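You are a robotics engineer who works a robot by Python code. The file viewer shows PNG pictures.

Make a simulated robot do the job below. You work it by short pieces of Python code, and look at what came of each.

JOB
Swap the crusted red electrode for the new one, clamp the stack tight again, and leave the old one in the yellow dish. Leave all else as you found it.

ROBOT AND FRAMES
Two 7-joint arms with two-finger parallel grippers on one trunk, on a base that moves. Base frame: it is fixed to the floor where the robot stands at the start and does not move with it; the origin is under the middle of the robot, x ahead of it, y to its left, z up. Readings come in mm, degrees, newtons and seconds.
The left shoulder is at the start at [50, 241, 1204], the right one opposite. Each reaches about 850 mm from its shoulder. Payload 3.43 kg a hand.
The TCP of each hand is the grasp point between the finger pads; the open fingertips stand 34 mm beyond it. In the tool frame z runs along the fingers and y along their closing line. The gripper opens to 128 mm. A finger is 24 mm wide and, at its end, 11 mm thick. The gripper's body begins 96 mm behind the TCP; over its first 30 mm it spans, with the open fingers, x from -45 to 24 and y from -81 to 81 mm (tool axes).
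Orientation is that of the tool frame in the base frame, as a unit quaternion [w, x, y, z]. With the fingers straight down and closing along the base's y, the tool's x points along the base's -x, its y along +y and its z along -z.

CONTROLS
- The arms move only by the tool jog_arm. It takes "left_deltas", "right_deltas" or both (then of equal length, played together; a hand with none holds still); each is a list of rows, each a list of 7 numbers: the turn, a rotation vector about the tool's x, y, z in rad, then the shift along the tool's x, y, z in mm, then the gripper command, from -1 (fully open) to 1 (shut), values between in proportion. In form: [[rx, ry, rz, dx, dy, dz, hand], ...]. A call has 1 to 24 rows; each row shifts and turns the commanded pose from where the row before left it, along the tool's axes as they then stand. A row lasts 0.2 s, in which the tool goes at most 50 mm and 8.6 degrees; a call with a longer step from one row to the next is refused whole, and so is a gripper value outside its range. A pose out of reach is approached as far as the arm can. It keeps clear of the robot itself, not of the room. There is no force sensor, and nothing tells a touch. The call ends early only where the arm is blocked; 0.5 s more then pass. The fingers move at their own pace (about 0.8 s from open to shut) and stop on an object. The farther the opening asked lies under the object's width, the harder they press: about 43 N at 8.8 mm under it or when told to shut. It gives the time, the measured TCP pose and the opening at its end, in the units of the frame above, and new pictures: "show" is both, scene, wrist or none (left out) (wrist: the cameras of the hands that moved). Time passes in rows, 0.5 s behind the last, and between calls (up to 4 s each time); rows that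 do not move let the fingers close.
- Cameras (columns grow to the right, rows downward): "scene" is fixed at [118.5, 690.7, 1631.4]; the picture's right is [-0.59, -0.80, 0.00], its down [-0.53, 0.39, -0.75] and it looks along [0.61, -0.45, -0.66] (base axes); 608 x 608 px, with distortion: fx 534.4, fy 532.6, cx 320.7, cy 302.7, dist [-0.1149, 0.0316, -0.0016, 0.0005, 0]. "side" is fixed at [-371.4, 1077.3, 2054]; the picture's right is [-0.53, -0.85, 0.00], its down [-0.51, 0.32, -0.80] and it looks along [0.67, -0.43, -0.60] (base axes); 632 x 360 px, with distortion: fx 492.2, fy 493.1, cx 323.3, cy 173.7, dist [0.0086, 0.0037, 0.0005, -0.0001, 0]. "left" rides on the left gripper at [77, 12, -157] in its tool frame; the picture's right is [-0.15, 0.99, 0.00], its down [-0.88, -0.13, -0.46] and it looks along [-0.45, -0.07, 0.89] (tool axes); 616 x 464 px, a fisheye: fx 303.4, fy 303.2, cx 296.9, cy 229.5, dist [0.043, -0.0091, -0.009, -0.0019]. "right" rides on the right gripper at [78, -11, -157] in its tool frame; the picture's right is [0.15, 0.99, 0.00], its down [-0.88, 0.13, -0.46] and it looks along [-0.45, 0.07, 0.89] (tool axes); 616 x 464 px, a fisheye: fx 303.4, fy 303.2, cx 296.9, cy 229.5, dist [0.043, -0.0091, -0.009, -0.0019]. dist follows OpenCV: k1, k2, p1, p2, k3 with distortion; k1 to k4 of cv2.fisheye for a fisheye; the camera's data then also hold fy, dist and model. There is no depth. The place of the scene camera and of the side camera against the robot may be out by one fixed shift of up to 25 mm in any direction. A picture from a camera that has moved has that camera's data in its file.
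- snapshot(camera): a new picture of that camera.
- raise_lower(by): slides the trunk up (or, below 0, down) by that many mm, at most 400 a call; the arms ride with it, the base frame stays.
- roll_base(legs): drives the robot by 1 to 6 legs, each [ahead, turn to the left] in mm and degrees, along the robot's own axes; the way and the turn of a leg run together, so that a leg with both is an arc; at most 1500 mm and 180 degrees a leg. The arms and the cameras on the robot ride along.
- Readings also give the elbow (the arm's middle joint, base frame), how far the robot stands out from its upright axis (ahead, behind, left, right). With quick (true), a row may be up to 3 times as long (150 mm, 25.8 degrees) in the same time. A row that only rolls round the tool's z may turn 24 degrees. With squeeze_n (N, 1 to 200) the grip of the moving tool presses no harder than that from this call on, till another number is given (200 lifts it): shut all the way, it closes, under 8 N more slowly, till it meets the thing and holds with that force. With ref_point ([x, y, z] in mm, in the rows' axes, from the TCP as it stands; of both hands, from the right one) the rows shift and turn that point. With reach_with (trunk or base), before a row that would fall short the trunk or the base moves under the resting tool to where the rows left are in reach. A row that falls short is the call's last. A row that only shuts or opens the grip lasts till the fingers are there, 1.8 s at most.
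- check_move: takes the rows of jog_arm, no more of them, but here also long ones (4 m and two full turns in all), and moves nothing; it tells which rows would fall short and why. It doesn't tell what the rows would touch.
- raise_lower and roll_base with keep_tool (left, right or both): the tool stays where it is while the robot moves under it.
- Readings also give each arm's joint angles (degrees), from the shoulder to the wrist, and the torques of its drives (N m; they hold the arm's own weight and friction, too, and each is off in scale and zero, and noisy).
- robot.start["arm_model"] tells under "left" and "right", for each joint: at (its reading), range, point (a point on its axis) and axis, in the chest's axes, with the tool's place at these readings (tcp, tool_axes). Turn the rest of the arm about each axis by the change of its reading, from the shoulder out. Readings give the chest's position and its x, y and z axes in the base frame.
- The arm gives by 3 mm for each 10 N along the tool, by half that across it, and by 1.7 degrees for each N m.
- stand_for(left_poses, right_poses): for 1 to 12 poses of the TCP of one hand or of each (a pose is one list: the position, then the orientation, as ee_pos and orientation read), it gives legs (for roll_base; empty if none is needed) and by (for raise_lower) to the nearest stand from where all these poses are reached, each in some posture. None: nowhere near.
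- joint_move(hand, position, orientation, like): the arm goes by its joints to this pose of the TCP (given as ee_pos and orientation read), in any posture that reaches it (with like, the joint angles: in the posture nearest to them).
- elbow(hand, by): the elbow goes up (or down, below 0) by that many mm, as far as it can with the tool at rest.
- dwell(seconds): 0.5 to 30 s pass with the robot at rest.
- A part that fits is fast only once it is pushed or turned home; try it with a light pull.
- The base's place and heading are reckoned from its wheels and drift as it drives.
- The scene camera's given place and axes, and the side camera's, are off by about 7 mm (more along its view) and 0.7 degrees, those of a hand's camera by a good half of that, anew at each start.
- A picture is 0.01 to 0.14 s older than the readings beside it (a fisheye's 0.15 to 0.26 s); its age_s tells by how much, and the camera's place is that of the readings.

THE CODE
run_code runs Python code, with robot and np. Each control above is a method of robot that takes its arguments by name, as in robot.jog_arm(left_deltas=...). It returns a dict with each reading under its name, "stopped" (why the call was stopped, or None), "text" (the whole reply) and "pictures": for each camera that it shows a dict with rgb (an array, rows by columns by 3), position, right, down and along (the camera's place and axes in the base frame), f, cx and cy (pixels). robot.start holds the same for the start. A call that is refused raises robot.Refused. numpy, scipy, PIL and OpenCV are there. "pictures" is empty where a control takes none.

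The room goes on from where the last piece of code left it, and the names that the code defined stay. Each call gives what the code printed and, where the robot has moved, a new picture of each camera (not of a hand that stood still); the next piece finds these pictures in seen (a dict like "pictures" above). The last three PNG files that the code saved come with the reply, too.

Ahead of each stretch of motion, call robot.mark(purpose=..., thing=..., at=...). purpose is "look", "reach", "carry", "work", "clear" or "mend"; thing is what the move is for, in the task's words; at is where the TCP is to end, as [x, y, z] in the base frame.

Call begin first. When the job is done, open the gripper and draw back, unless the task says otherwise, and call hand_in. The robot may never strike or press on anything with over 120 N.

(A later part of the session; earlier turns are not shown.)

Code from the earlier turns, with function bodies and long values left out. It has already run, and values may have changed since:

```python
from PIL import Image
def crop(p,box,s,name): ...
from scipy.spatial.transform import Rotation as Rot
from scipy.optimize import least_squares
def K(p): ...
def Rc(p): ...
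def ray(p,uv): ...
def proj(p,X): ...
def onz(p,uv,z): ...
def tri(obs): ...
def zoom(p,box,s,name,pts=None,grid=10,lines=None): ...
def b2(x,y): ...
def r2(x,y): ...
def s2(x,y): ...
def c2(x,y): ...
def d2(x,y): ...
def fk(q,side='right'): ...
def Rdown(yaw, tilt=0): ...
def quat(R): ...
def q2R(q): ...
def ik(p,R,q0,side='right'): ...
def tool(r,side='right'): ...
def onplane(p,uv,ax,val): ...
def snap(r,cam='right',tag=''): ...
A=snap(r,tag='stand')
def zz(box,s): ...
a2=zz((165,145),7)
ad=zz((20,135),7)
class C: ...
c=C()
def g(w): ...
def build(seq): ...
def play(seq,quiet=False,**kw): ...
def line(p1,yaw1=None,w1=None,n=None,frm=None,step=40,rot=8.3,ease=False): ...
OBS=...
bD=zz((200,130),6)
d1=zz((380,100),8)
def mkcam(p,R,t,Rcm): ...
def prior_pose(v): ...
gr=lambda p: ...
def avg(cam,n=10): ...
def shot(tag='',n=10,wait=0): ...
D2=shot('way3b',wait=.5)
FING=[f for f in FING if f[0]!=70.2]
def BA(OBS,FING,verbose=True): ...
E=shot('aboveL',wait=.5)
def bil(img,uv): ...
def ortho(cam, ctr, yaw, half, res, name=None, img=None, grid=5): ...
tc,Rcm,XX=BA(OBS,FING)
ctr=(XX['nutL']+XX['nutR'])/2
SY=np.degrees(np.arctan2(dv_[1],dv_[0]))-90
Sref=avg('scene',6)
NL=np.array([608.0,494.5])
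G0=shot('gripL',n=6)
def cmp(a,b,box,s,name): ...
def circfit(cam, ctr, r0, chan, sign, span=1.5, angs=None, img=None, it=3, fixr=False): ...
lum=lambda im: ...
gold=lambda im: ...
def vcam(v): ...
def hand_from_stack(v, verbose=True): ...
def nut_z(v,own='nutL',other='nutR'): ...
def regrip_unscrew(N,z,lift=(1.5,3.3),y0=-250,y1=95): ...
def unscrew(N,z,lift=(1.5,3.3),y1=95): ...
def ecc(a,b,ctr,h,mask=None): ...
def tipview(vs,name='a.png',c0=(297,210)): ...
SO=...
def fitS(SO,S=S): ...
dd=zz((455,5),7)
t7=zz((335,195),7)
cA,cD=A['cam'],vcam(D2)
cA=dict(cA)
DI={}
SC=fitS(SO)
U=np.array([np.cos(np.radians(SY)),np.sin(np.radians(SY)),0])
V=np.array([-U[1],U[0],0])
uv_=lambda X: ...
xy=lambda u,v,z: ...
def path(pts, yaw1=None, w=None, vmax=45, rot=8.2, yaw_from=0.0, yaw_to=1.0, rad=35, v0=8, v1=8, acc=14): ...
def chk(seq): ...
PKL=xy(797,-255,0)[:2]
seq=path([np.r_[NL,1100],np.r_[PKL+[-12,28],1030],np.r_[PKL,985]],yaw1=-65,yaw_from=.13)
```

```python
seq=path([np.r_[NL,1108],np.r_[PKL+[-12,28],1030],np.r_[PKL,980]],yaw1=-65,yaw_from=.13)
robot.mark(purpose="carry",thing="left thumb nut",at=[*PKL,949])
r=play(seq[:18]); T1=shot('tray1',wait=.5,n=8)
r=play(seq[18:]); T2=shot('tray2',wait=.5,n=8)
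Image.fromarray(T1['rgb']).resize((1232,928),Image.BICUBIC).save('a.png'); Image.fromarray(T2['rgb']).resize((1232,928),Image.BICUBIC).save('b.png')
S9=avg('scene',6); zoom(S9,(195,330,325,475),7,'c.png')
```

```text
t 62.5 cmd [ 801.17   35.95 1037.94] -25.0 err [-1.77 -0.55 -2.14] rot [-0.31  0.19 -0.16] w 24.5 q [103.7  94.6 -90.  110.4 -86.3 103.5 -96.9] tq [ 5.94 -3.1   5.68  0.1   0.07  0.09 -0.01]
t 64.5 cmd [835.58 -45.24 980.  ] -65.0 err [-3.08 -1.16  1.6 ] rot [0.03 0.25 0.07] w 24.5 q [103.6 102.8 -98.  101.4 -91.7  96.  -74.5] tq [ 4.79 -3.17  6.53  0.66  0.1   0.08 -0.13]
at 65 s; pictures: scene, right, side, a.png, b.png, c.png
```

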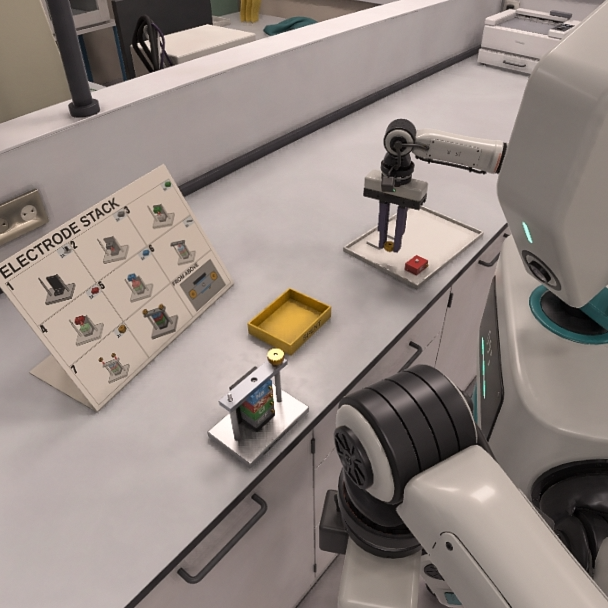

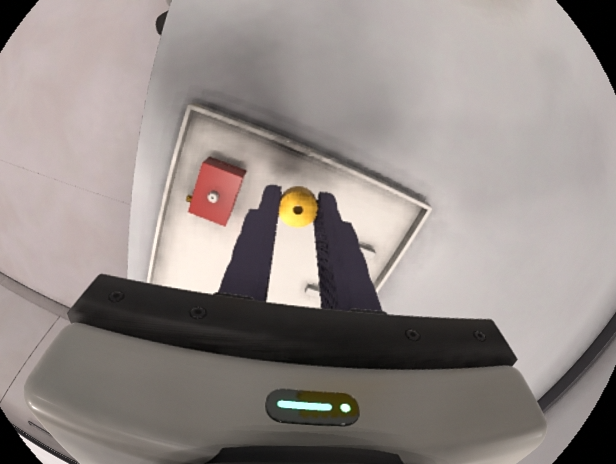

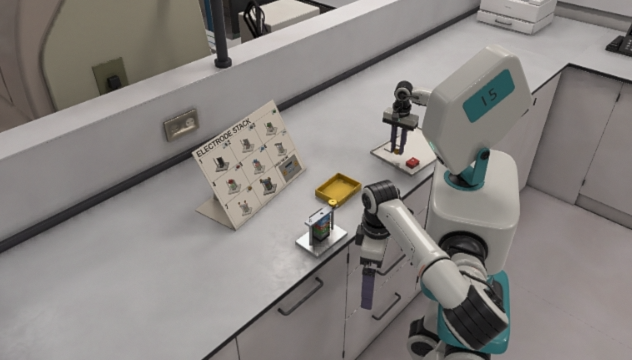

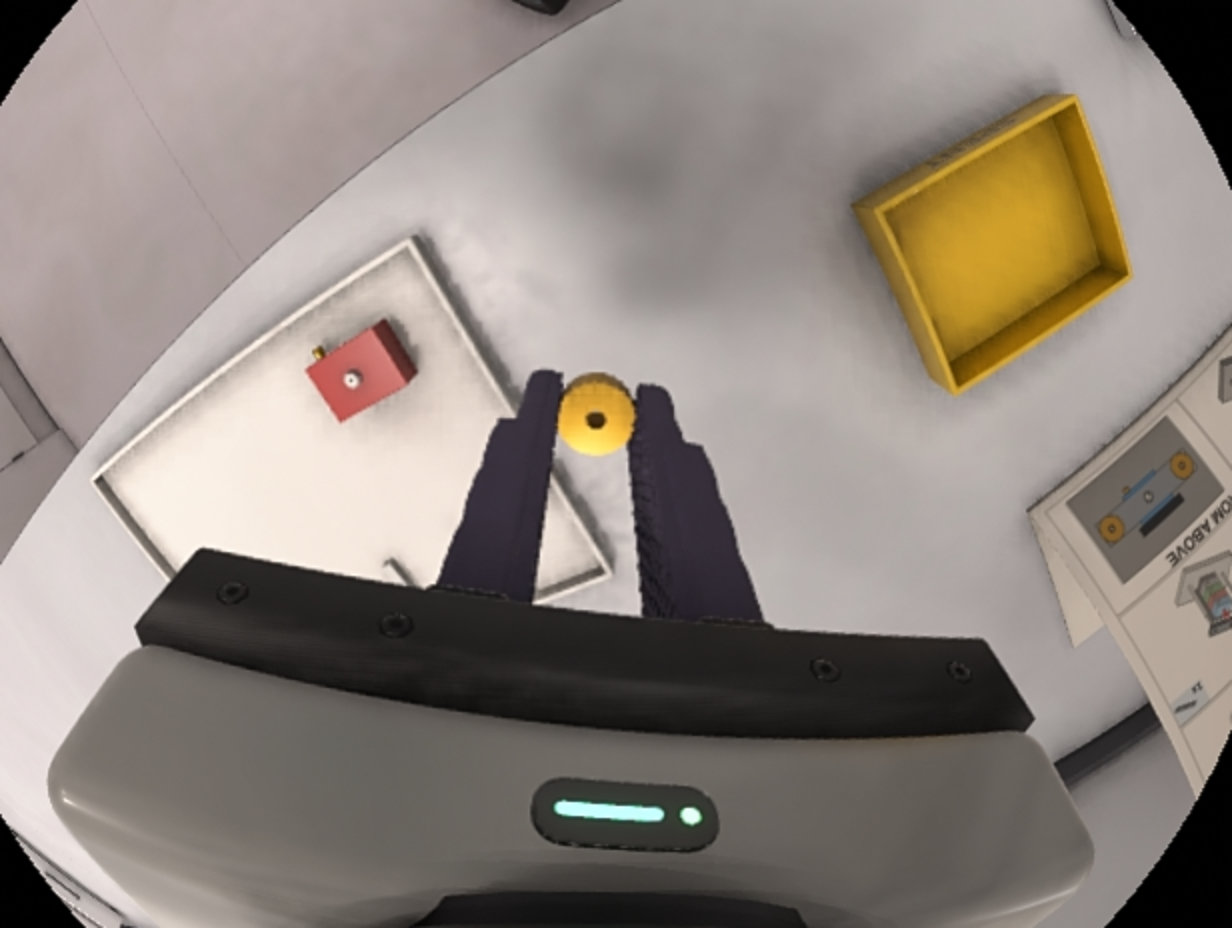

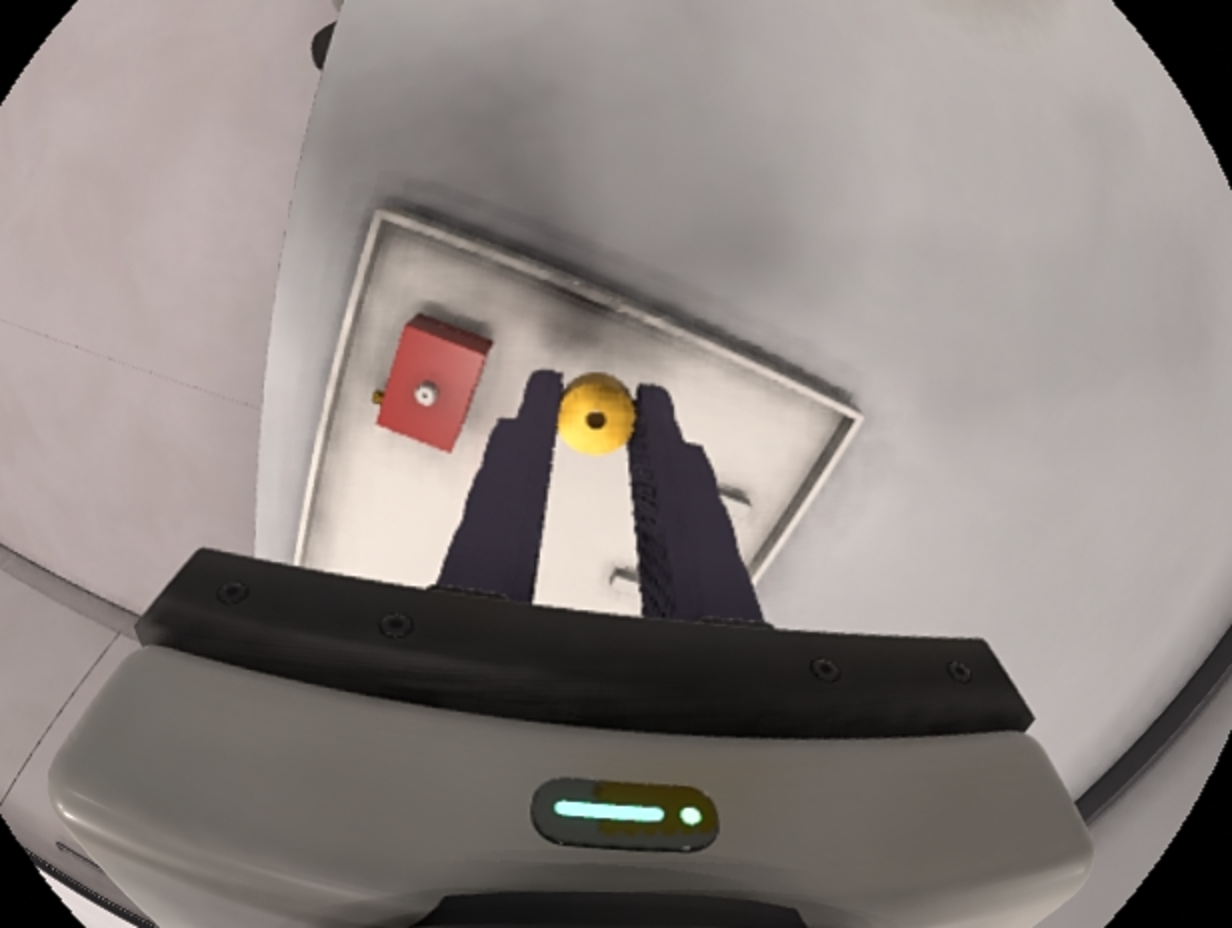

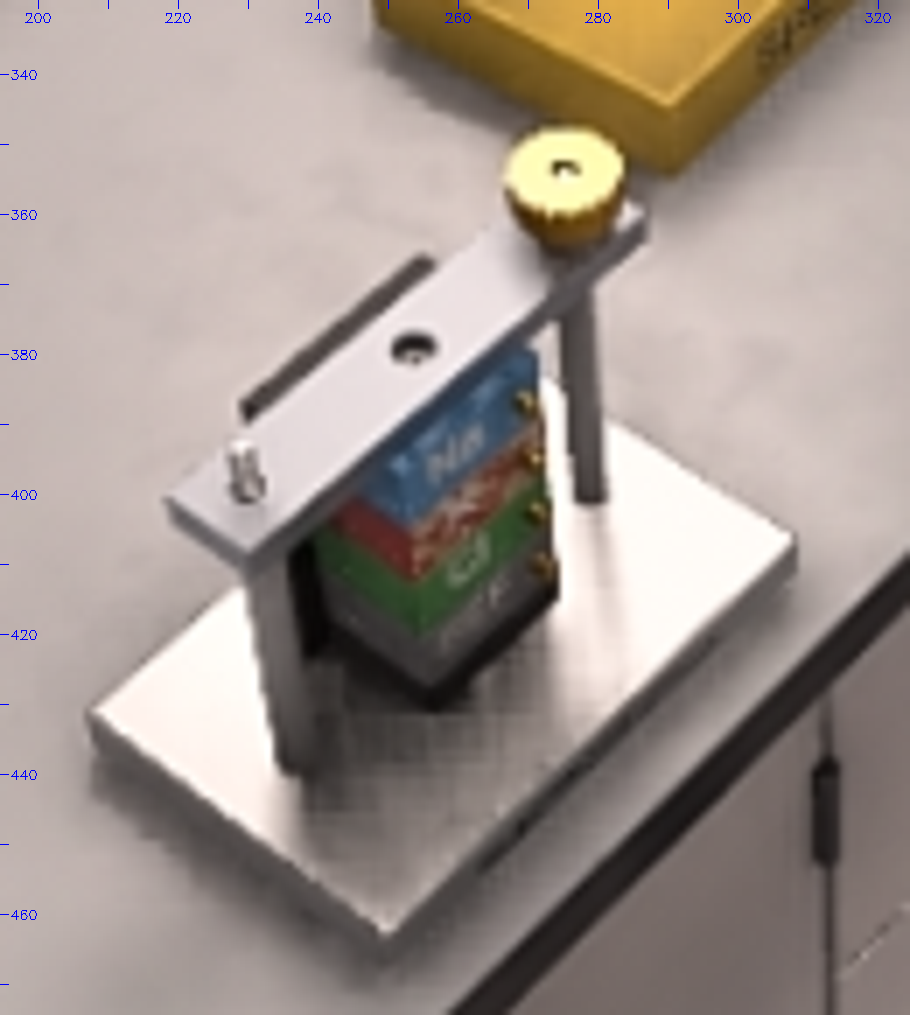

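```python
zoom(T1,(135,105,235,225),9,'a.png'); zoom(T2,(170,95,270,235),8,'b.png')
zoom(T1,(415,35,575,205),6,'c.png')
```

```text
at 65 s; pictures: a.png, b.png, c.png
```

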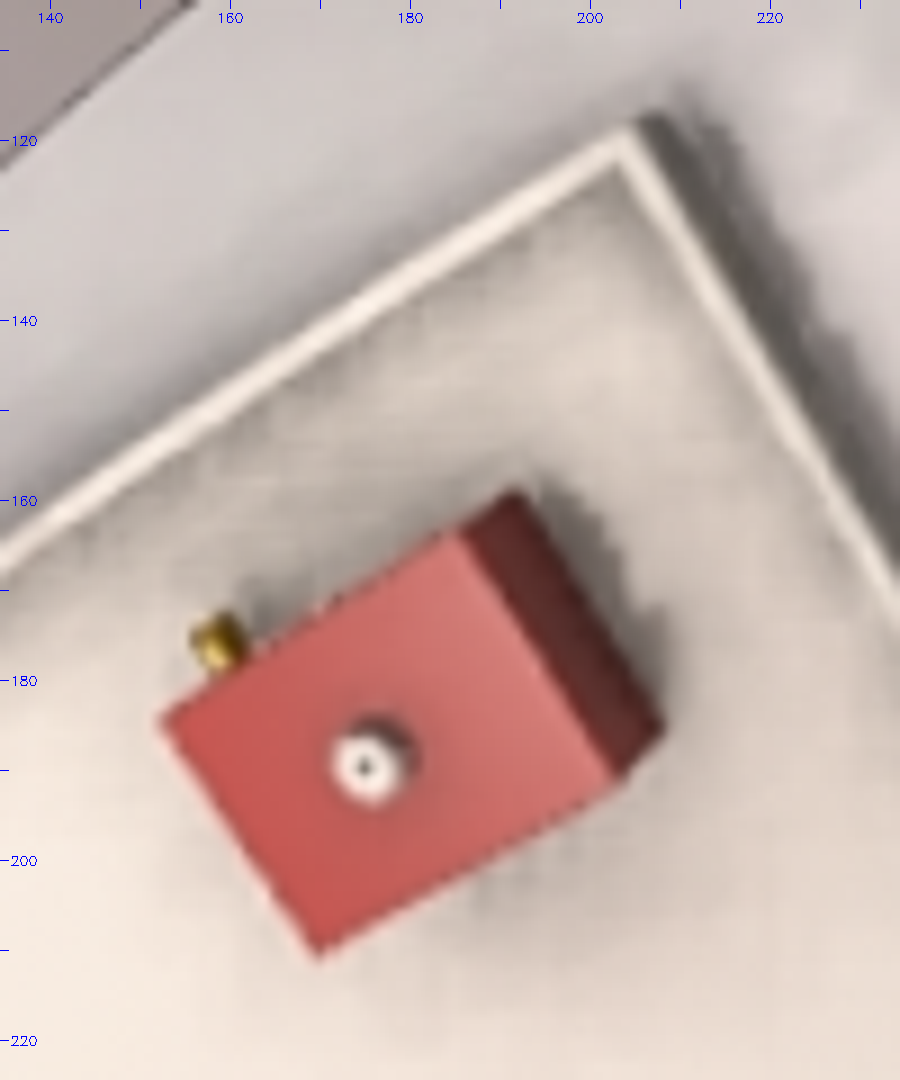

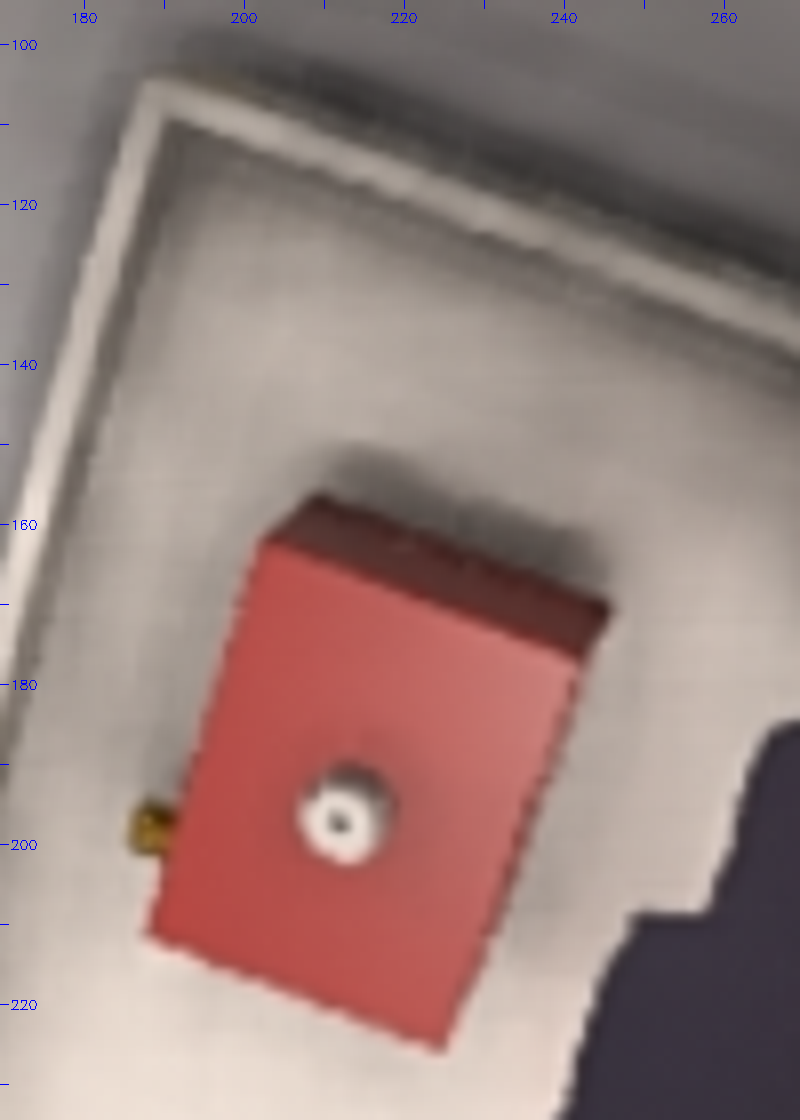

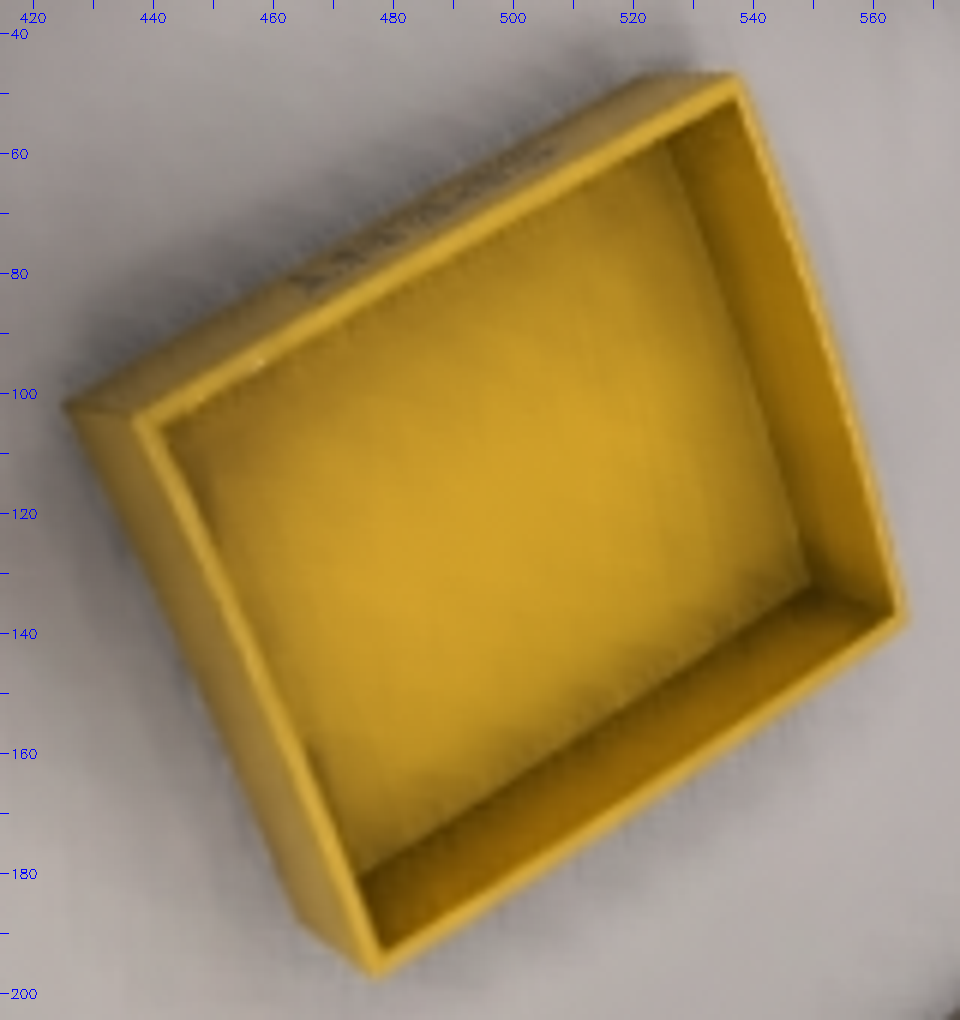

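```python
ta=zz((135,105),9); tb=zz((170,95),8); td=zz((415,35),6)
OBS.update({'rFL':[(T1,ta(457,530)),(T2,tb(259,540))],'rBL':[(T1,ta(618,783)),(T2,tb(586,664))],'rBR':[(T1,ta(318,962)),(T2,tb(445,1056))],'rFR':[(T1,ta(158,719)),(T2,tb(142,936))],
'rFLb':[(T1,ta(519,486)),(T2,tb(316,490))],'rBLb':[(T1,ta(668,730)),(T2,tb(618,607))],'rnip':[(T1,ta(365,767)),(T2,tb(339,822))],'trFL':[(T1,ta(627,124)),(T2,tb(148,77))],
'dFR':[(A,ad(140,118)),(D2,dd(750,797)),(T1,td(131,415))],'dFL':[(A,ad(610,410)),(D2,dd(186,740)),(T1,td(742,74))],'dBL':[(A,ad(515,800)),(D2,dd(178,82)),(T1,td(909,622))],'dBR':[(A,ad(86,522)),(D2,dd(762,238)),(T1,td(374,983))],
'dFRb':[(A,ad(219,83)),(T1,td(60,404))]})
OBS['nutL'].append((D2,tuple(np.array(bD(580,386))+[.05,.3]))); OBS['nutR'].append((D2,tuple(np.array(d1(372,745))+[.05,.7])))
tc,Rcm,XX2=BA(OBS,FING)
```

```text
cost 92.58387583552019 80 t [  80.65  -11.1  -162.31] [0.79 0.38 1.36] rot [0.22 0.31 0.21] [0.14 0.08 0.08] fg [ 0.38 -0.19  0.21  0.97]
 view stand [ 492.06  444.09 1118.94] -cmd [0. 0. 0.] d [-0.26 -0.29  0.42 -0.01  0.01 -0.1 ]
 view way1 [ 585.96  477.59 1109.03] -cmd [-0.54 -0.01  0.33] d [-0.09 -0.66 -0.26 -0.02 -0.03  0.73]
 view way2 [ 608.52  492.91 1101.35] -cmd [1.02 0.31 0.65] d [ 0.17  0.23  0.25  0.03  0.01 -0.18]
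 view way3 [ 608.77  493.09 1088.39] -cmd [-0.23 -0.51 -0.31] d [-0.21 -0.04  0.04 -0.04  0.02 -0.28]
 view aboveL [ 608.5   495.05 1067.11] -cmd [0.42 0.3  1.11] d [ 0.15  0.06 -0.32  0.03 -0.01 -0.01]
 view way3b [ 608.99  493.45 1088.54] -cmd [-0.01 -0.15 -0.16] d [ 0.09  0.38  0.1  -0.01 -0.04 -0.01]
 view tray1 [ 799.54   36.01 1036.22] -cmd [-1.63  0.07 -1.72] d [ 0.24  0.25 -0.07 -0.05  0.    0.02]
 view tray2 [832.84 -46.69 982.13] -cmd [-2.73 -1.45  2.13] d [-0.08  0.07 -0.15  0.01 -0.01 -0.01]
nutL [ 608.19  494.46 1032.98] [0.3  0.29 1.48] [(0.0, -0.0), (-0.5, -0.2), (0.3, 0.4), (-0.5, -0.0), (-0.1, 0.1), (-0.1, -0.1)]
nutR [ 634.38  393.42 1032.59] [0.34 0.47 1.55] [(0.1, 0.1), (0.0, -0.0), (-0.1, -0.2), (0.2, -0.1), (-0.1, 0.1)]
hole [ 621.3   443.94 1016.74] [0.31 0.32 1.5 ] [(0.1, -0.0), (-0.1, -0.1), (-0.0, 0.3), (0.0, -0.2), (-0.1, 0.1)]
plFL [555.12 503.6  914.51] [0.38 0.39 1.82] [(0.3, -0.2), (-0.2, 0.4), (0.1, -0.1), (-0.1, 0.2)]
wallR [ 655.16  422.09 1004.94] [0.37 0.4  1.61] [(0.1, -0.1), (0.8, -0.6), (0.4, 0.2), (0.5, 0.3)]
wallL [ 640.16  479.56 1006.59] [0.34 0.3  1.53] [(-0.6, 0.3), (0.0, -0.3), (0.2, -0.5), (0.2, 0.1), (0.3, 0.0)]
plBL [650.04 527.83 917.29] [0.41 0.41 1.97] [(0.4, -0.1), (-0.1, 0.1), (0.1, 0.0), (0.0, -0.1)]
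wallBL [640.06 480.29 918.98] [0.44 0.57 2.84] [(0.1, -0.1), (0.1, 0.1)]
plFR [592.56 360.68 915.72] [0.43 0.5  1.84] [(-0.1, -0.0), (-0.0, 0.0)]
plBR [686.88 385.22 917.81] [0.53 0.76 2.93] [(-0.1, 0.1), (-0.1, -0.1)]
blueFR [ 611.3   417.5  1005.52] [0.34 0.41 1.62] [(-0.8, -0.4), (-1.4, 0.4), (0.1, 0.2)]
rFL [757.67 -65.23 925.87] [0.58 1.52 3.71] [(-0.1, 0.0), (0.0, -0.0)]
rBL [790.78 -60.24 922.89] [0.72 1.61 4.13] [(0.2, -0.0), (-0.1, 0.1)]
rBR [ 798.95 -103.57  925.91] [0.85 2.48 4.4 ] [(-0.1, 0.0), (0.0, -0.1)]
rFR [ 765.59 -108.98  926.45] [0.62 2.28 3.95] [(-0.1, 0.0), (0.1, -0.1)]
rFLb [757.79 -64.65 907.34] [0.58 1.54 4.01] [(-0.1, 0.0), (0.1, -0.1)]
rBLb [790.65 -59.1  906.5 ] [0.73 1.6  4.39] [(0.1, -0.0), (-0.1, 0.1)]
rnip [778.03 -84.27 930.8 ] [0.63 1.94 3.94] [(0.1, -0.0), (-0.0, 0.0)]
trFL [724.08 -34.93 913.92] [0.71 1.04 3.53] [(0.0, -0.0), (-0.0, 0.0)]
dFR [766.71 175.53 929.22] [0.58 0.52 1.58] [(-0.1, -0.4), (-0.2, 0.1), (0.2, 0.2)]
dFL [723.87 306.98 930.22] [0.49 0.49 1.55] [(0.2, 0.1), (0.2, -0.1), (-0.1, -0.1)]
dBL [827.32 341.16 929.08] [0.63 0.55 1.6 ] [(0.4, 0.3), (0.2, 0.1), (-0.2, 0.0)]
dBR [870.94 209.55 929.33] [0.74 0.58 1.61] [(-0.3, -0.1), (-0.0, -0.3), (-0.0, -0.2)]
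dFRb [767.07 174.96 901.11] [0.63 0.58 1.74] [(0.0, -0.2), (0.1, 0.1)]
at 65 s; pictures: none, as the robot has not moved
```

```python
robot.mark(purpose="carry",thing="left thumb nut",at=[*PKL,944])
r=play([(np.r_[PKL,z],y,0) for z,y in [(966,-73),(954,-81),(947,-85),(944,-85)]])
T3=shot('tray3',wait=.5,n=8); print(c.r['right_joint torques'],vcam(T3)['pp'])
Image.fromarray(T3['rgb']).resize((1232,928),Image.BICUBIC).save('a.png')
S10=avg('scene',6); zoom(S10,(360,215,440,285),11,'c.png')
```

```text
t 66.2 cmd [835.58 -45.24 944.  ] -85 err [-1.88 -0.16  1.4 ] rot [ 0.01 -0.16 -0.22] w 24.5 q [ 103.7  103.1 -104.8  101.8  -93.5   89.2  -54. ] tq [ 4.13 -3.5   6.12 -0.15  0.11 -0.07 -0.11]
[4.59, -3.14, 6.1, 0.12, 0.08, 0.02, -0.09] [833.55 -45.79 945.03]
at 67 s; pictures: scene, right, side, a.png, c.png
```

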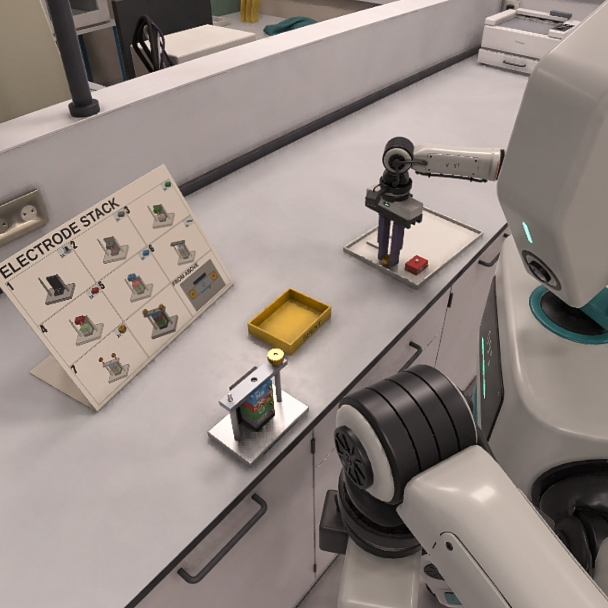

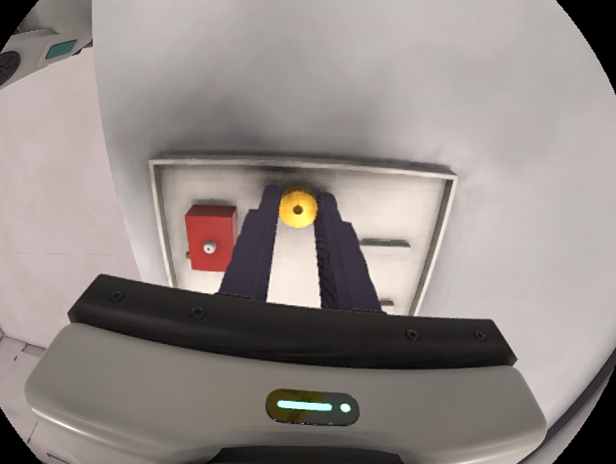

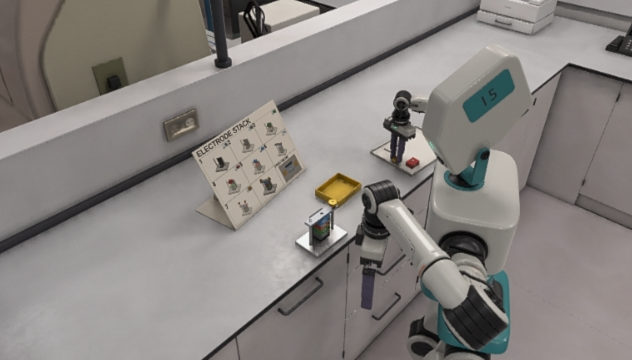

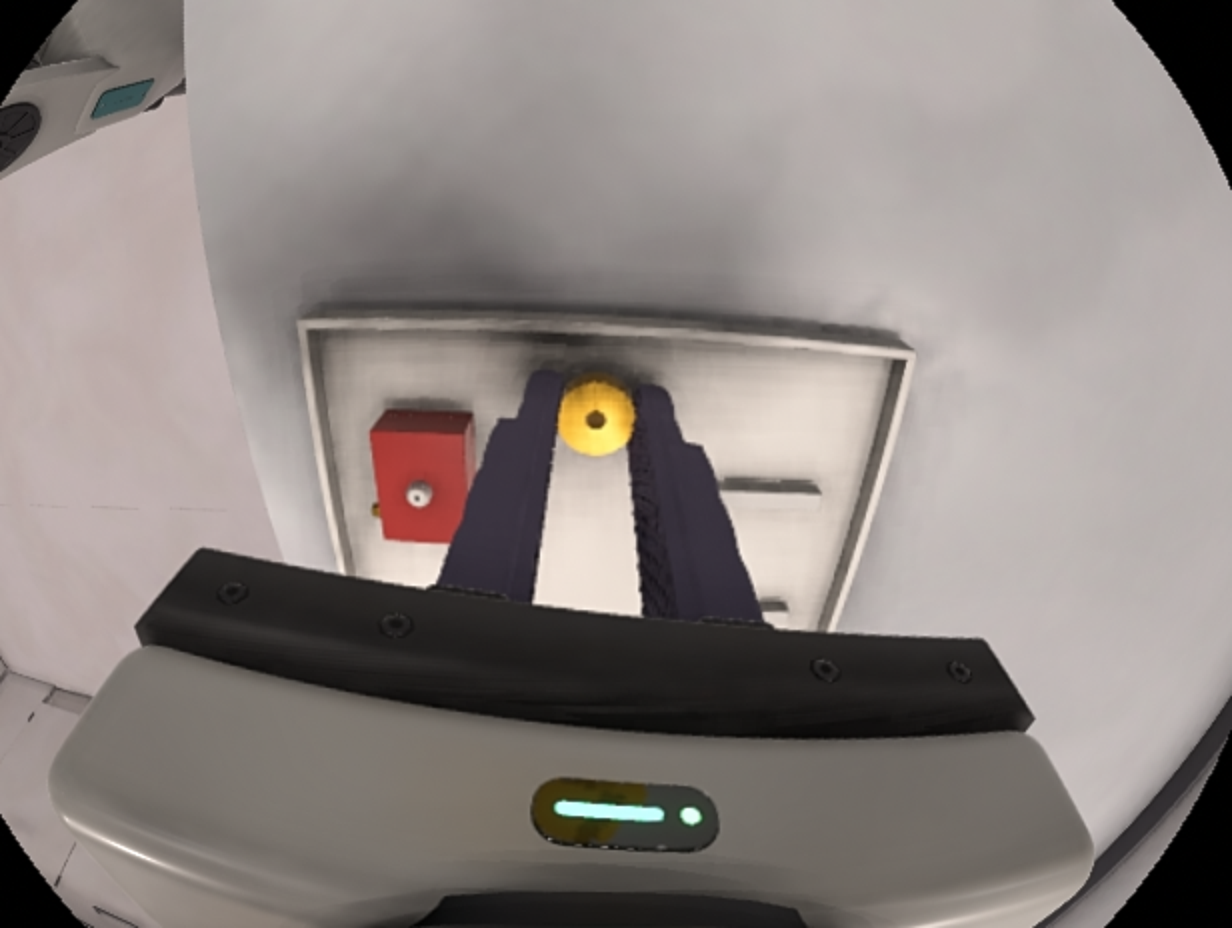

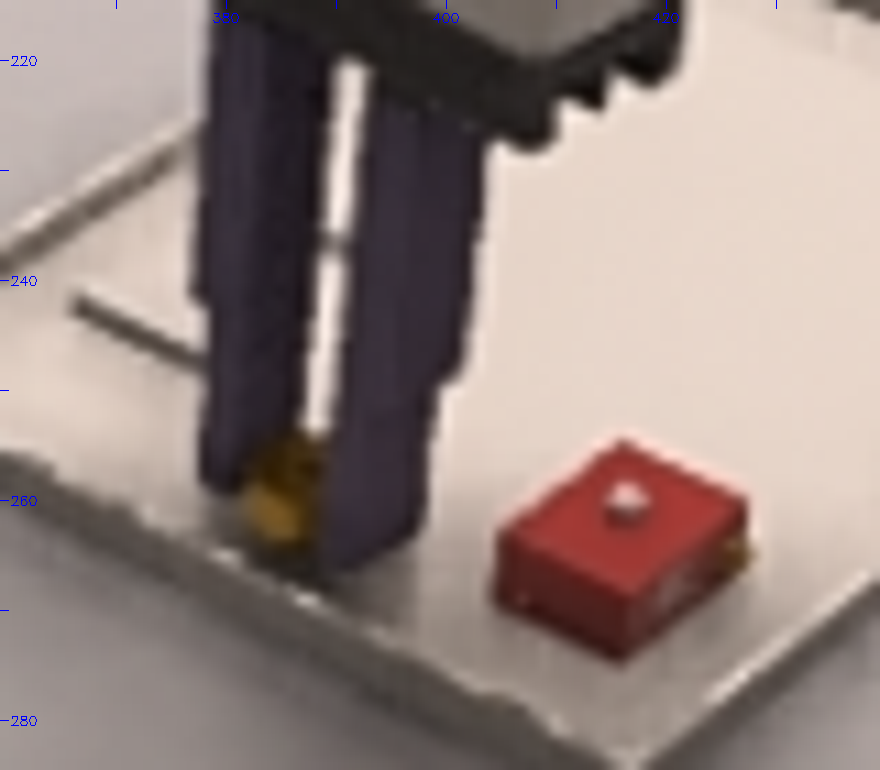

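```python
zoom(T3,(140,145,260,285),8,'a.png'); zoom(T3,(350,160,470,320),7,'b.png'); zoom(T2,(290,190,440,305),7,'c.png')
```

```text
at 67 s; pictures: a.png, b.png, c.png
```

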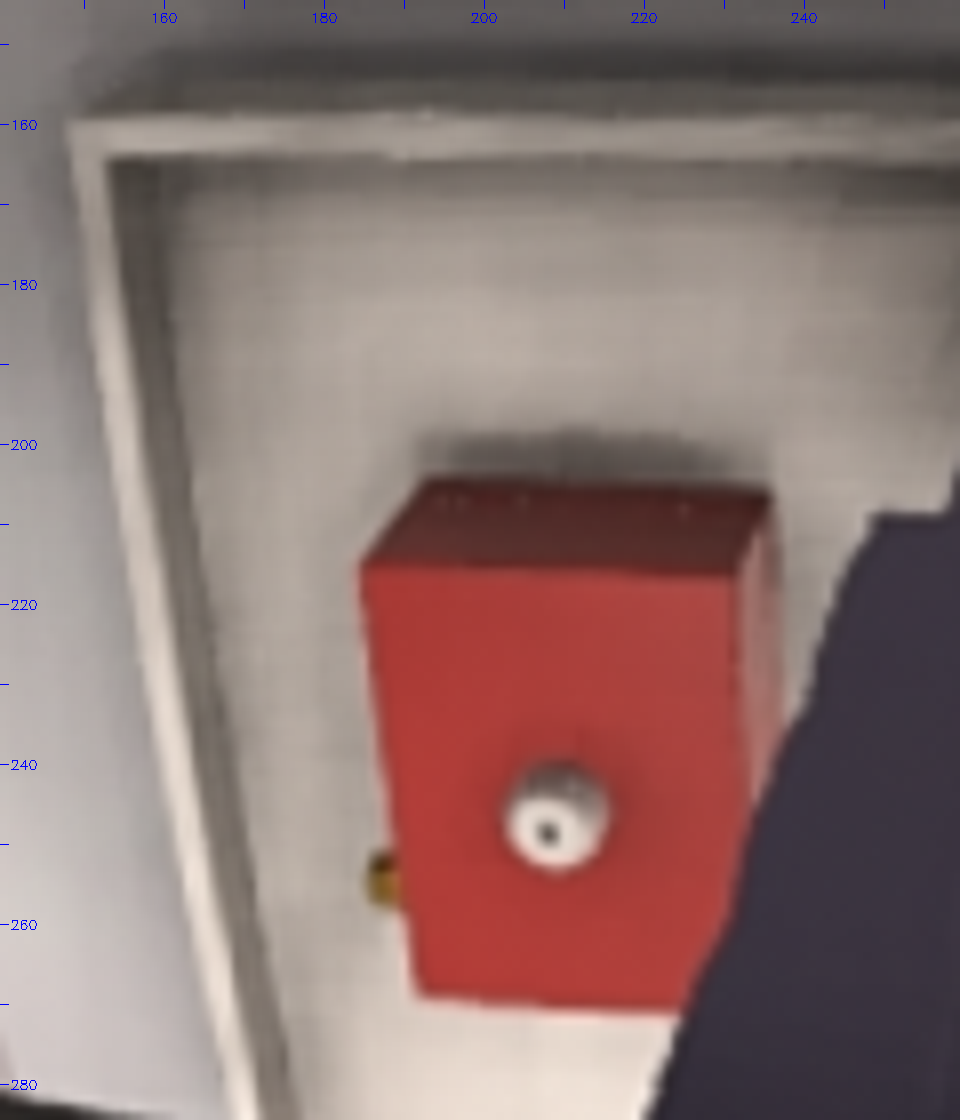

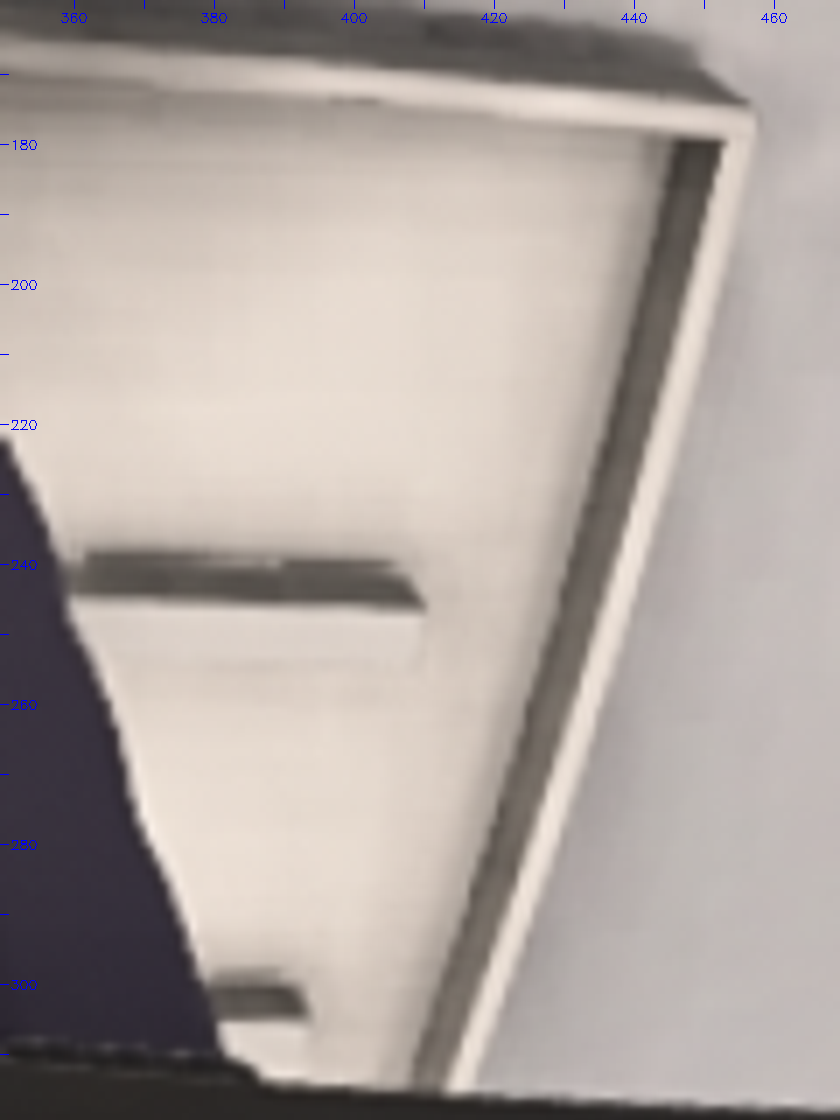

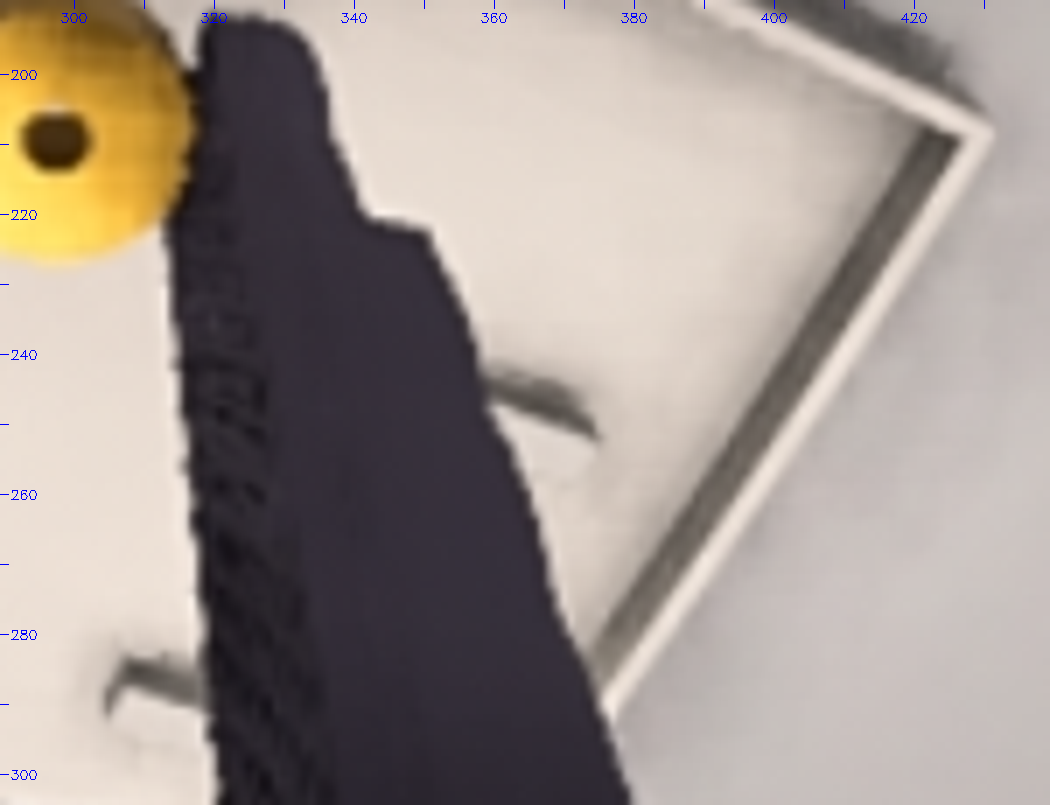

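```python
te=zz((140,145),8); tf=zz((350,160),7); tg=zz((290,190),7)
for k,uv in {'rFL':te(358,563),'rBL':te(736,577),'rFR':te(416,997),'rFLb':te(430,477),'rBLb':te(774,492),'rnip':te(548,832),'trFL':te(67,119)}.items(): OBS[k].append((T3,uv))
OBS['trBLi']=[(T2,tg(963,138)),(T3,tf(726,141))]
OBS['rest1']=[(T2,tg(600,441)),(T3,tf(427,611))]
tc,Rcm,XX2=BA(OBS,FING)
c3_=T3['cam']; c2_=T2['cam']
for z in (910,912,914):
    print(z,[uv_(onz(c_,uv,z)) for c_,uv in [(c3_,tf(427,611)),(c3_,tf(418,660)),(c3_,tf(310,1020)),(c2_,tg(122,681)),(c2_,tg(108,718))]])
```

```text
cost 102.5639115917522 96 t [  80.54  -11.15 -162.27] [0.76 0.37 1.36] rot [0.22 0.3  0.24] [0.14 0.07 0.07] fg [ 0.29 -0.19  0.21  0.96]
 view stand [ 492.07  444.04 1118.96] -cmd [0. 0. 0.] d [-0.24 -0.34  0.44 -0.02  0.01 -0.11]
 view way1 [ 585.94  477.6  1109.02] -cmd [-0.56  0.    0.32] d [-0.12 -0.64 -0.28 -0.02 -0.03  0.73]
 view way2 [ 608.52  492.95 1101.34] -cmd [1.02 0.35 0.64] d [ 0.16  0.27  0.23  0.03  0.01 -0.18]
 view way3 [ 608.8   493.09 1088.39] -cmd [-0.2  -0.51 -0.31] d [-0.18 -0.04  0.03 -0.04  0.02 -0.28]
 view aboveL [ 608.51  495.01 1067.12] -cmd [0.43 0.26 1.12] d [ 0.15  0.01 -0.32  0.03 -0.01 -0.01]
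 view way3b [ 609.02  493.47 1088.55] -cmd [ 0.02 -0.13 -0.15] d [ 0.12  0.39  0.12 -0.01 -0.05 -0.01]
 view tray1 [ 799.65   36.13 1036.27] -cmd [-1.52  0.18 -1.66] d [ 0.35  0.37 -0.01 -0.05 -0.01  0.02]
 view tray2 [833.1  -46.38 982.57] -cmd [-2.48 -1.14  2.57] d [ 0.18  0.38  0.3   0.03 -0.04 -0.02]
 view tray3 [833.14 -46.19 944.53] -cmd [-2.44 -0.95  0.53] d [-0.42 -0.4  -0.51 -0.01  0.03  0.03]
nutL [ 608.18  494.45 1033.08] [0.3  0.29 1.48] [(-0.0, -0.0), (-0.5, -0.2), (0.3, 0.4), (-0.5, -0.0), (-0.1, 0.1), (-0.1, -0.1)]
nutR [ 634.41  393.5  1032.68] [0.34 0.47 1.55] [(0.1, 0.1), (0.0, -0.0), (-0.1, -0.2), (0.2, -0.1), (-0.1, 0.1)]
hole [ 621.3   443.97 1016.84] [0.31 0.31 1.5 ] [(0.1, -0.0), (-0.1, -0.1), (-0.0, 0.3), (0.0, -0.2), (-0.1, 0.1)]
plFL [555.13 503.56 914.66] [0.38 0.39 1.81] [(0.3, -0.2), (-0.2, 0.4), (0.1, -0.1), (-0.1, 0.2)]
wallR [ 655.16  422.16 1005.04] [0.36 0.4  1.61] [(0.1, -0.1), (0.8, -0.6), (0.4, 0.2), (0.5, 0.3)]
wallL [ 640.13  479.58 1006.7 ] [0.33 0.3  1.52] [(-0.5, 0.3), (0.0, -0.3), (0.2, -0.5), (0.2, 0.1), (0.3, 0.0)]
plBL [649.98 527.83 917.44] [0.41 0.4  1.96] [(0.4, -0.1), (-0.1, 0.1), (0.1, 0.0), (0.0, -0.1)]
wallBL [640.03 480.31 919.13] [0.44 0.57 2.84] [(0.1, -0.1), (0.1, 0.1)]
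plFR [592.62 360.73 915.82] [0.43 0.5  1.84] [(-0.1, -0.0), (-0.0, 0.0)]
plBR [686.88 385.33 917.95] [0.53 0.76 2.93] [(-0.1, 0.1), (-0.1, -0.1)]
blueFR [ 611.33  417.55 1005.63] [0.34 0.4  1.62] [(-0.8, -0.4), (-1.4, 0.4), (0.1, 0.2)]
rFL [757.94 -65.39 925.17] [0.54 1.02 2.51] [(-0.0, -0.1), (0.2, -0.1), (-0.1, 0.1)]
rBL [790.9  -59.71 923.93] [0.46 1.06 2.7 ] [(0.2, 0.1), (-0.3, -0.1), (0.2, 0.1)]
rBR [ 799.34 -103.75  925.53] [0.61 1.91 3.41] [(-0.1, 0.0), (0.0, -0.1)]
rFR [ 765.95 -109.53  925.46] [0.55 1.47 2.58] [(-0.2, -0.0), (0.2, -0.0), (-0.1, 0.0)]
rFLb [758.16 -65.25 905.76] [0.54 1.04 2.71] [(-0.2, -0.1), (0.3, 0.2), (-0.2, -0.2)]
rBLb [790.88 -58.81 907.28] [0.47 1.07 2.88] [(0.1, 0.1), (-0.2, 0.1), (0.1, -0.1)]
rnip [778.38 -84.39 930.56] [0.49 1.25 2.56] [(0.0, 0.0), (-0.0, 0.1), (-0.0, -0.1)]
trFL [724.42 -34.38 915.11] [0.67 0.72 2.45] [(0.1, 0.0), (-0.2, -0.3), (0.2, 0.3)]
dFR [766.89 175.62 929.21] [0.55 0.5  1.58] [(-0.1, -0.4), (-0.2, 0.1), (0.2, 0.2)]
dFL [723.97 307.06 930.22] [0.48 0.48 1.55] [(0.2, 0.1), (0.2, -0.1), (-0.1, -0.1)]
dBL [827.41 341.29 929.08] [0.61 0.55 1.59] [(0.4, 0.3), (0.3, 0.1), (-0.2, 0.0)]
dBR [871.12 209.7  929.31] [0.71 0.57 1.6 ] [(-0.3, -0.1), (-0.0, -0.3), (-0.0, -0.2)]
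dFRb [767.26 175.05 901.08] [0.61 0.56 1.73] [(0.0, -0.2), (0.1, 0.1)]
trBLi [932.35   2.14 920.3 ] [4.94 1.13 7.79] [(0.1, 0.1), (-0.1, -0.0)]
rest1 [924.63 -57.64 915.2 ] [3.03 2.14 5.21] [(0.1, 0.1), (-0.1, -0.1)]
910 [array([ 882.39, -292.71,  910.  ]), array([ 882.38, -299.18,  910.  ]), array([ 877.69, -352.95,  910.  ]), array([ 836.02, -349.41,  910.  ]), array([ 836.43, -356.3 ,  910.  ])]
912 [array([ 881.51, -291.49,  912.  ]), array([ 881.51, -297.9 ,  912.  ]), array([ 876.87, -351.12,  912.  ]), array([ 835.45, -347.95,  912.  ]), array([ 835.86, -354.79,  912.  ])]
914 [array([ 880.64, -290.28,  914.  ]), array([ 880.64, -296.63,  914.  ]), array([ 876.04, -349.3 ,  914.  ]), array([ 834.89, -346.5 ,  914.  ]), array([ 835.29, -353.28,  914.  ])]
at 67 s; pictures: none, as the robot has not moved
```

```python
robot.mark(purpose="clear",thing="left thumb nut",at=[*PKL,943])
r=play([(np.r_[PKL,943],-85,0),(np.r_[PKL,943],-85,42)])
T4=shot('tray4',wait=.5,n=8); print(c.r['right_joint torques'],vcam(T4)['pp'])
for n,ctr_,h in [('nut',(297,210),8),('nip',(209,247),10),('corner',(152,162),8),('corner',(452,178),8)]: print(n,ecc(T3,T4,ctr_,h))
cmp(T3,T4,(250,160,345,250),5,'a.png')
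```

```text
t 67.3 cmd [835.58 -45.24 943.  ] -85 err [-2.18 -0.06  0.5 ] rot [ 0.01 -0.16 -0.22] w 42.3 q [ 103.6  103.1 -104.9  101.7  -93.5   89.   -54.1] tq [ 4.27 -2.83  6.22  0.13  0.1  -0.02 -0.05]
[4.31, -2.88, 6.22, 0.37, 0.09, -0.03, -0.05] [833.33 -45.56 943.38]
nut (array([-0.14,  0.03]), 0.9938247025460321)
nip (array([-1.89,  0.39]), 0.8570967380547394)
corner (array([-0.58,  0.29]), 0.9961181765655013)
corner (array([0.48, 0.58]), 0.9970340687107048)
at 68 s; pictures: scene, right, side, a.png
```

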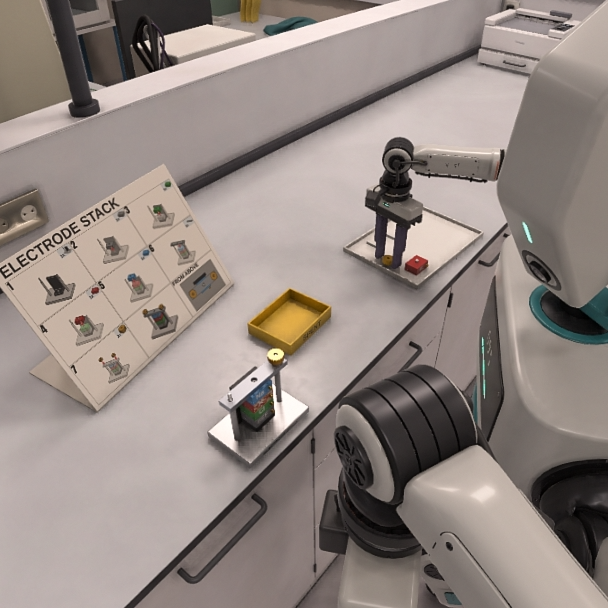

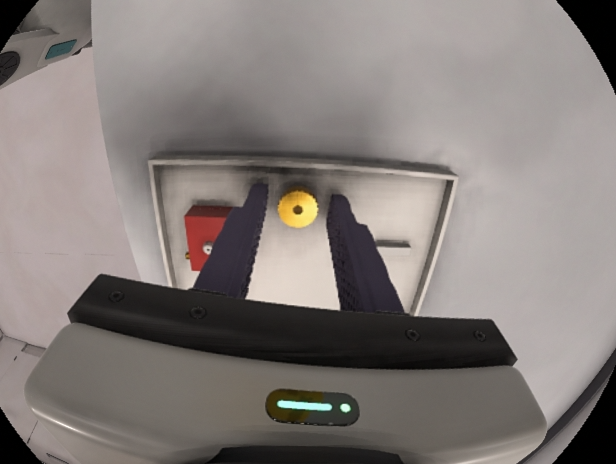

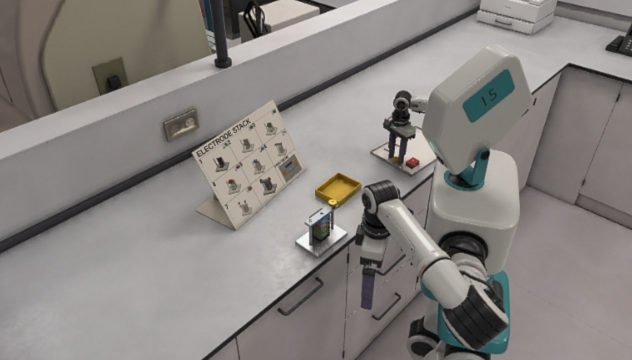

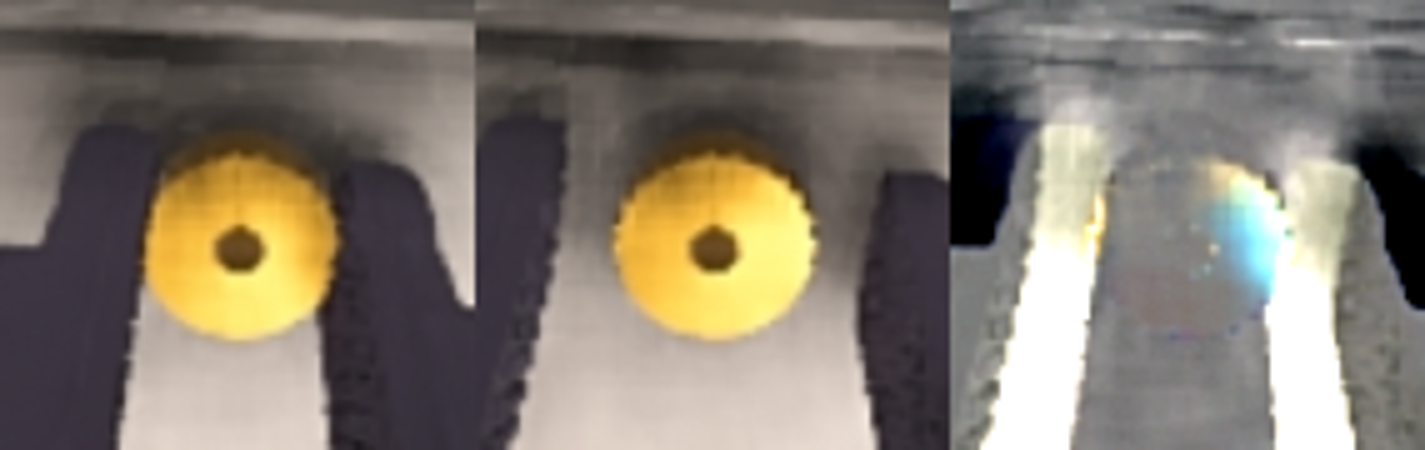

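```python
NR=np.array([634.6,393.9])
seq=path([np.r_[PKL,1000],np.r_[NR+[8,-18],1112],np.r_[NR,1085],np.r_[NR,1068]],yaw1=-245,w=46,yaw_from=.08)
print(len(seq)); print(np.array([np.r_[s[0],s[1]] for s in seq])[[0,1,2,3,-6,-5,-4,-3,-2,-1]])
robot.mark(purpose="reach",thing="right thumb nut",at=[*NR,1056])
r=play(seq)
H0=shot('aboveR',wait=.5,n=8)
def nut_in_hand(v,zs=(22.4,)):
    ct=mkcam(np.zeros(3),np.eye(3),tc,Rcm); ct['rgb']=v['rgb']; ct['f32']=v['f32']; out=[]
    for z in zs:
        l=circfit(ct,[0,0,z],3.3,lum,1,span=2.6,it=3,fixr=True); l=circfit(ct,l[0],3.3,lum,1,span=1.,it=3); out.append(l)
    return out
print('H0',nut_in_hand(H0,(1069-1033,)),'E',nut_in_hand(E,(1067.1-1033,)),'G0',nut_in_hand(G0,(24,)))
zoom(H0,(230,130,380,270),6,'a.png')
```

```text
22
[[ 835.58  -45.24  951.71  -85.  ]
 [ 835.58  -45.24  966.74  -86.9 ]
 [ 833.66  -41.06  987.05  -94.8 ]
 [ 824.37  -20.79 1002.96 -102.71]
 [ 665.57  325.78 1098.67 -205.47]
 [ 653.3   352.55 1105.54 -213.38]
 [ 642.08  377.15 1105.26 -221.28]
 [ 636.35  389.95 1090.22 -229.19]
 [ 634.6   393.9  1076.37 -237.09]
 [ 634.6   393.9  1068.   -245.  ]]
t 72.6 cmd [ 634.6  393.9 1068. ] -245.0 err [-2.1  0.6 -0.7] rot [-0.25  0.03 -0.25] w 46.5 q [ 115.1   29.3 -104.3   98.7  -68.6   85.8  172.7] tq [13.61  0.34  6.07 -2.38  0.14  0.04 -0.07]
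H0 [(array([-0.22, -0.24, 36.  ]), np.float64(3.4464546896894883), np.float64(0.09950172141751656))] E [(array([ 0.45,  0.6 , 34.1 ]), np.float64(3.479619148240738), np.float64(0.04875138579438665))] G0 [(array([-0.29, -0.08, 24.  ]), np.float64(3.3566458455972548), np.float64(0.14954928162769865))]
at 73 s; pictures: scene, right, side, a.png
```

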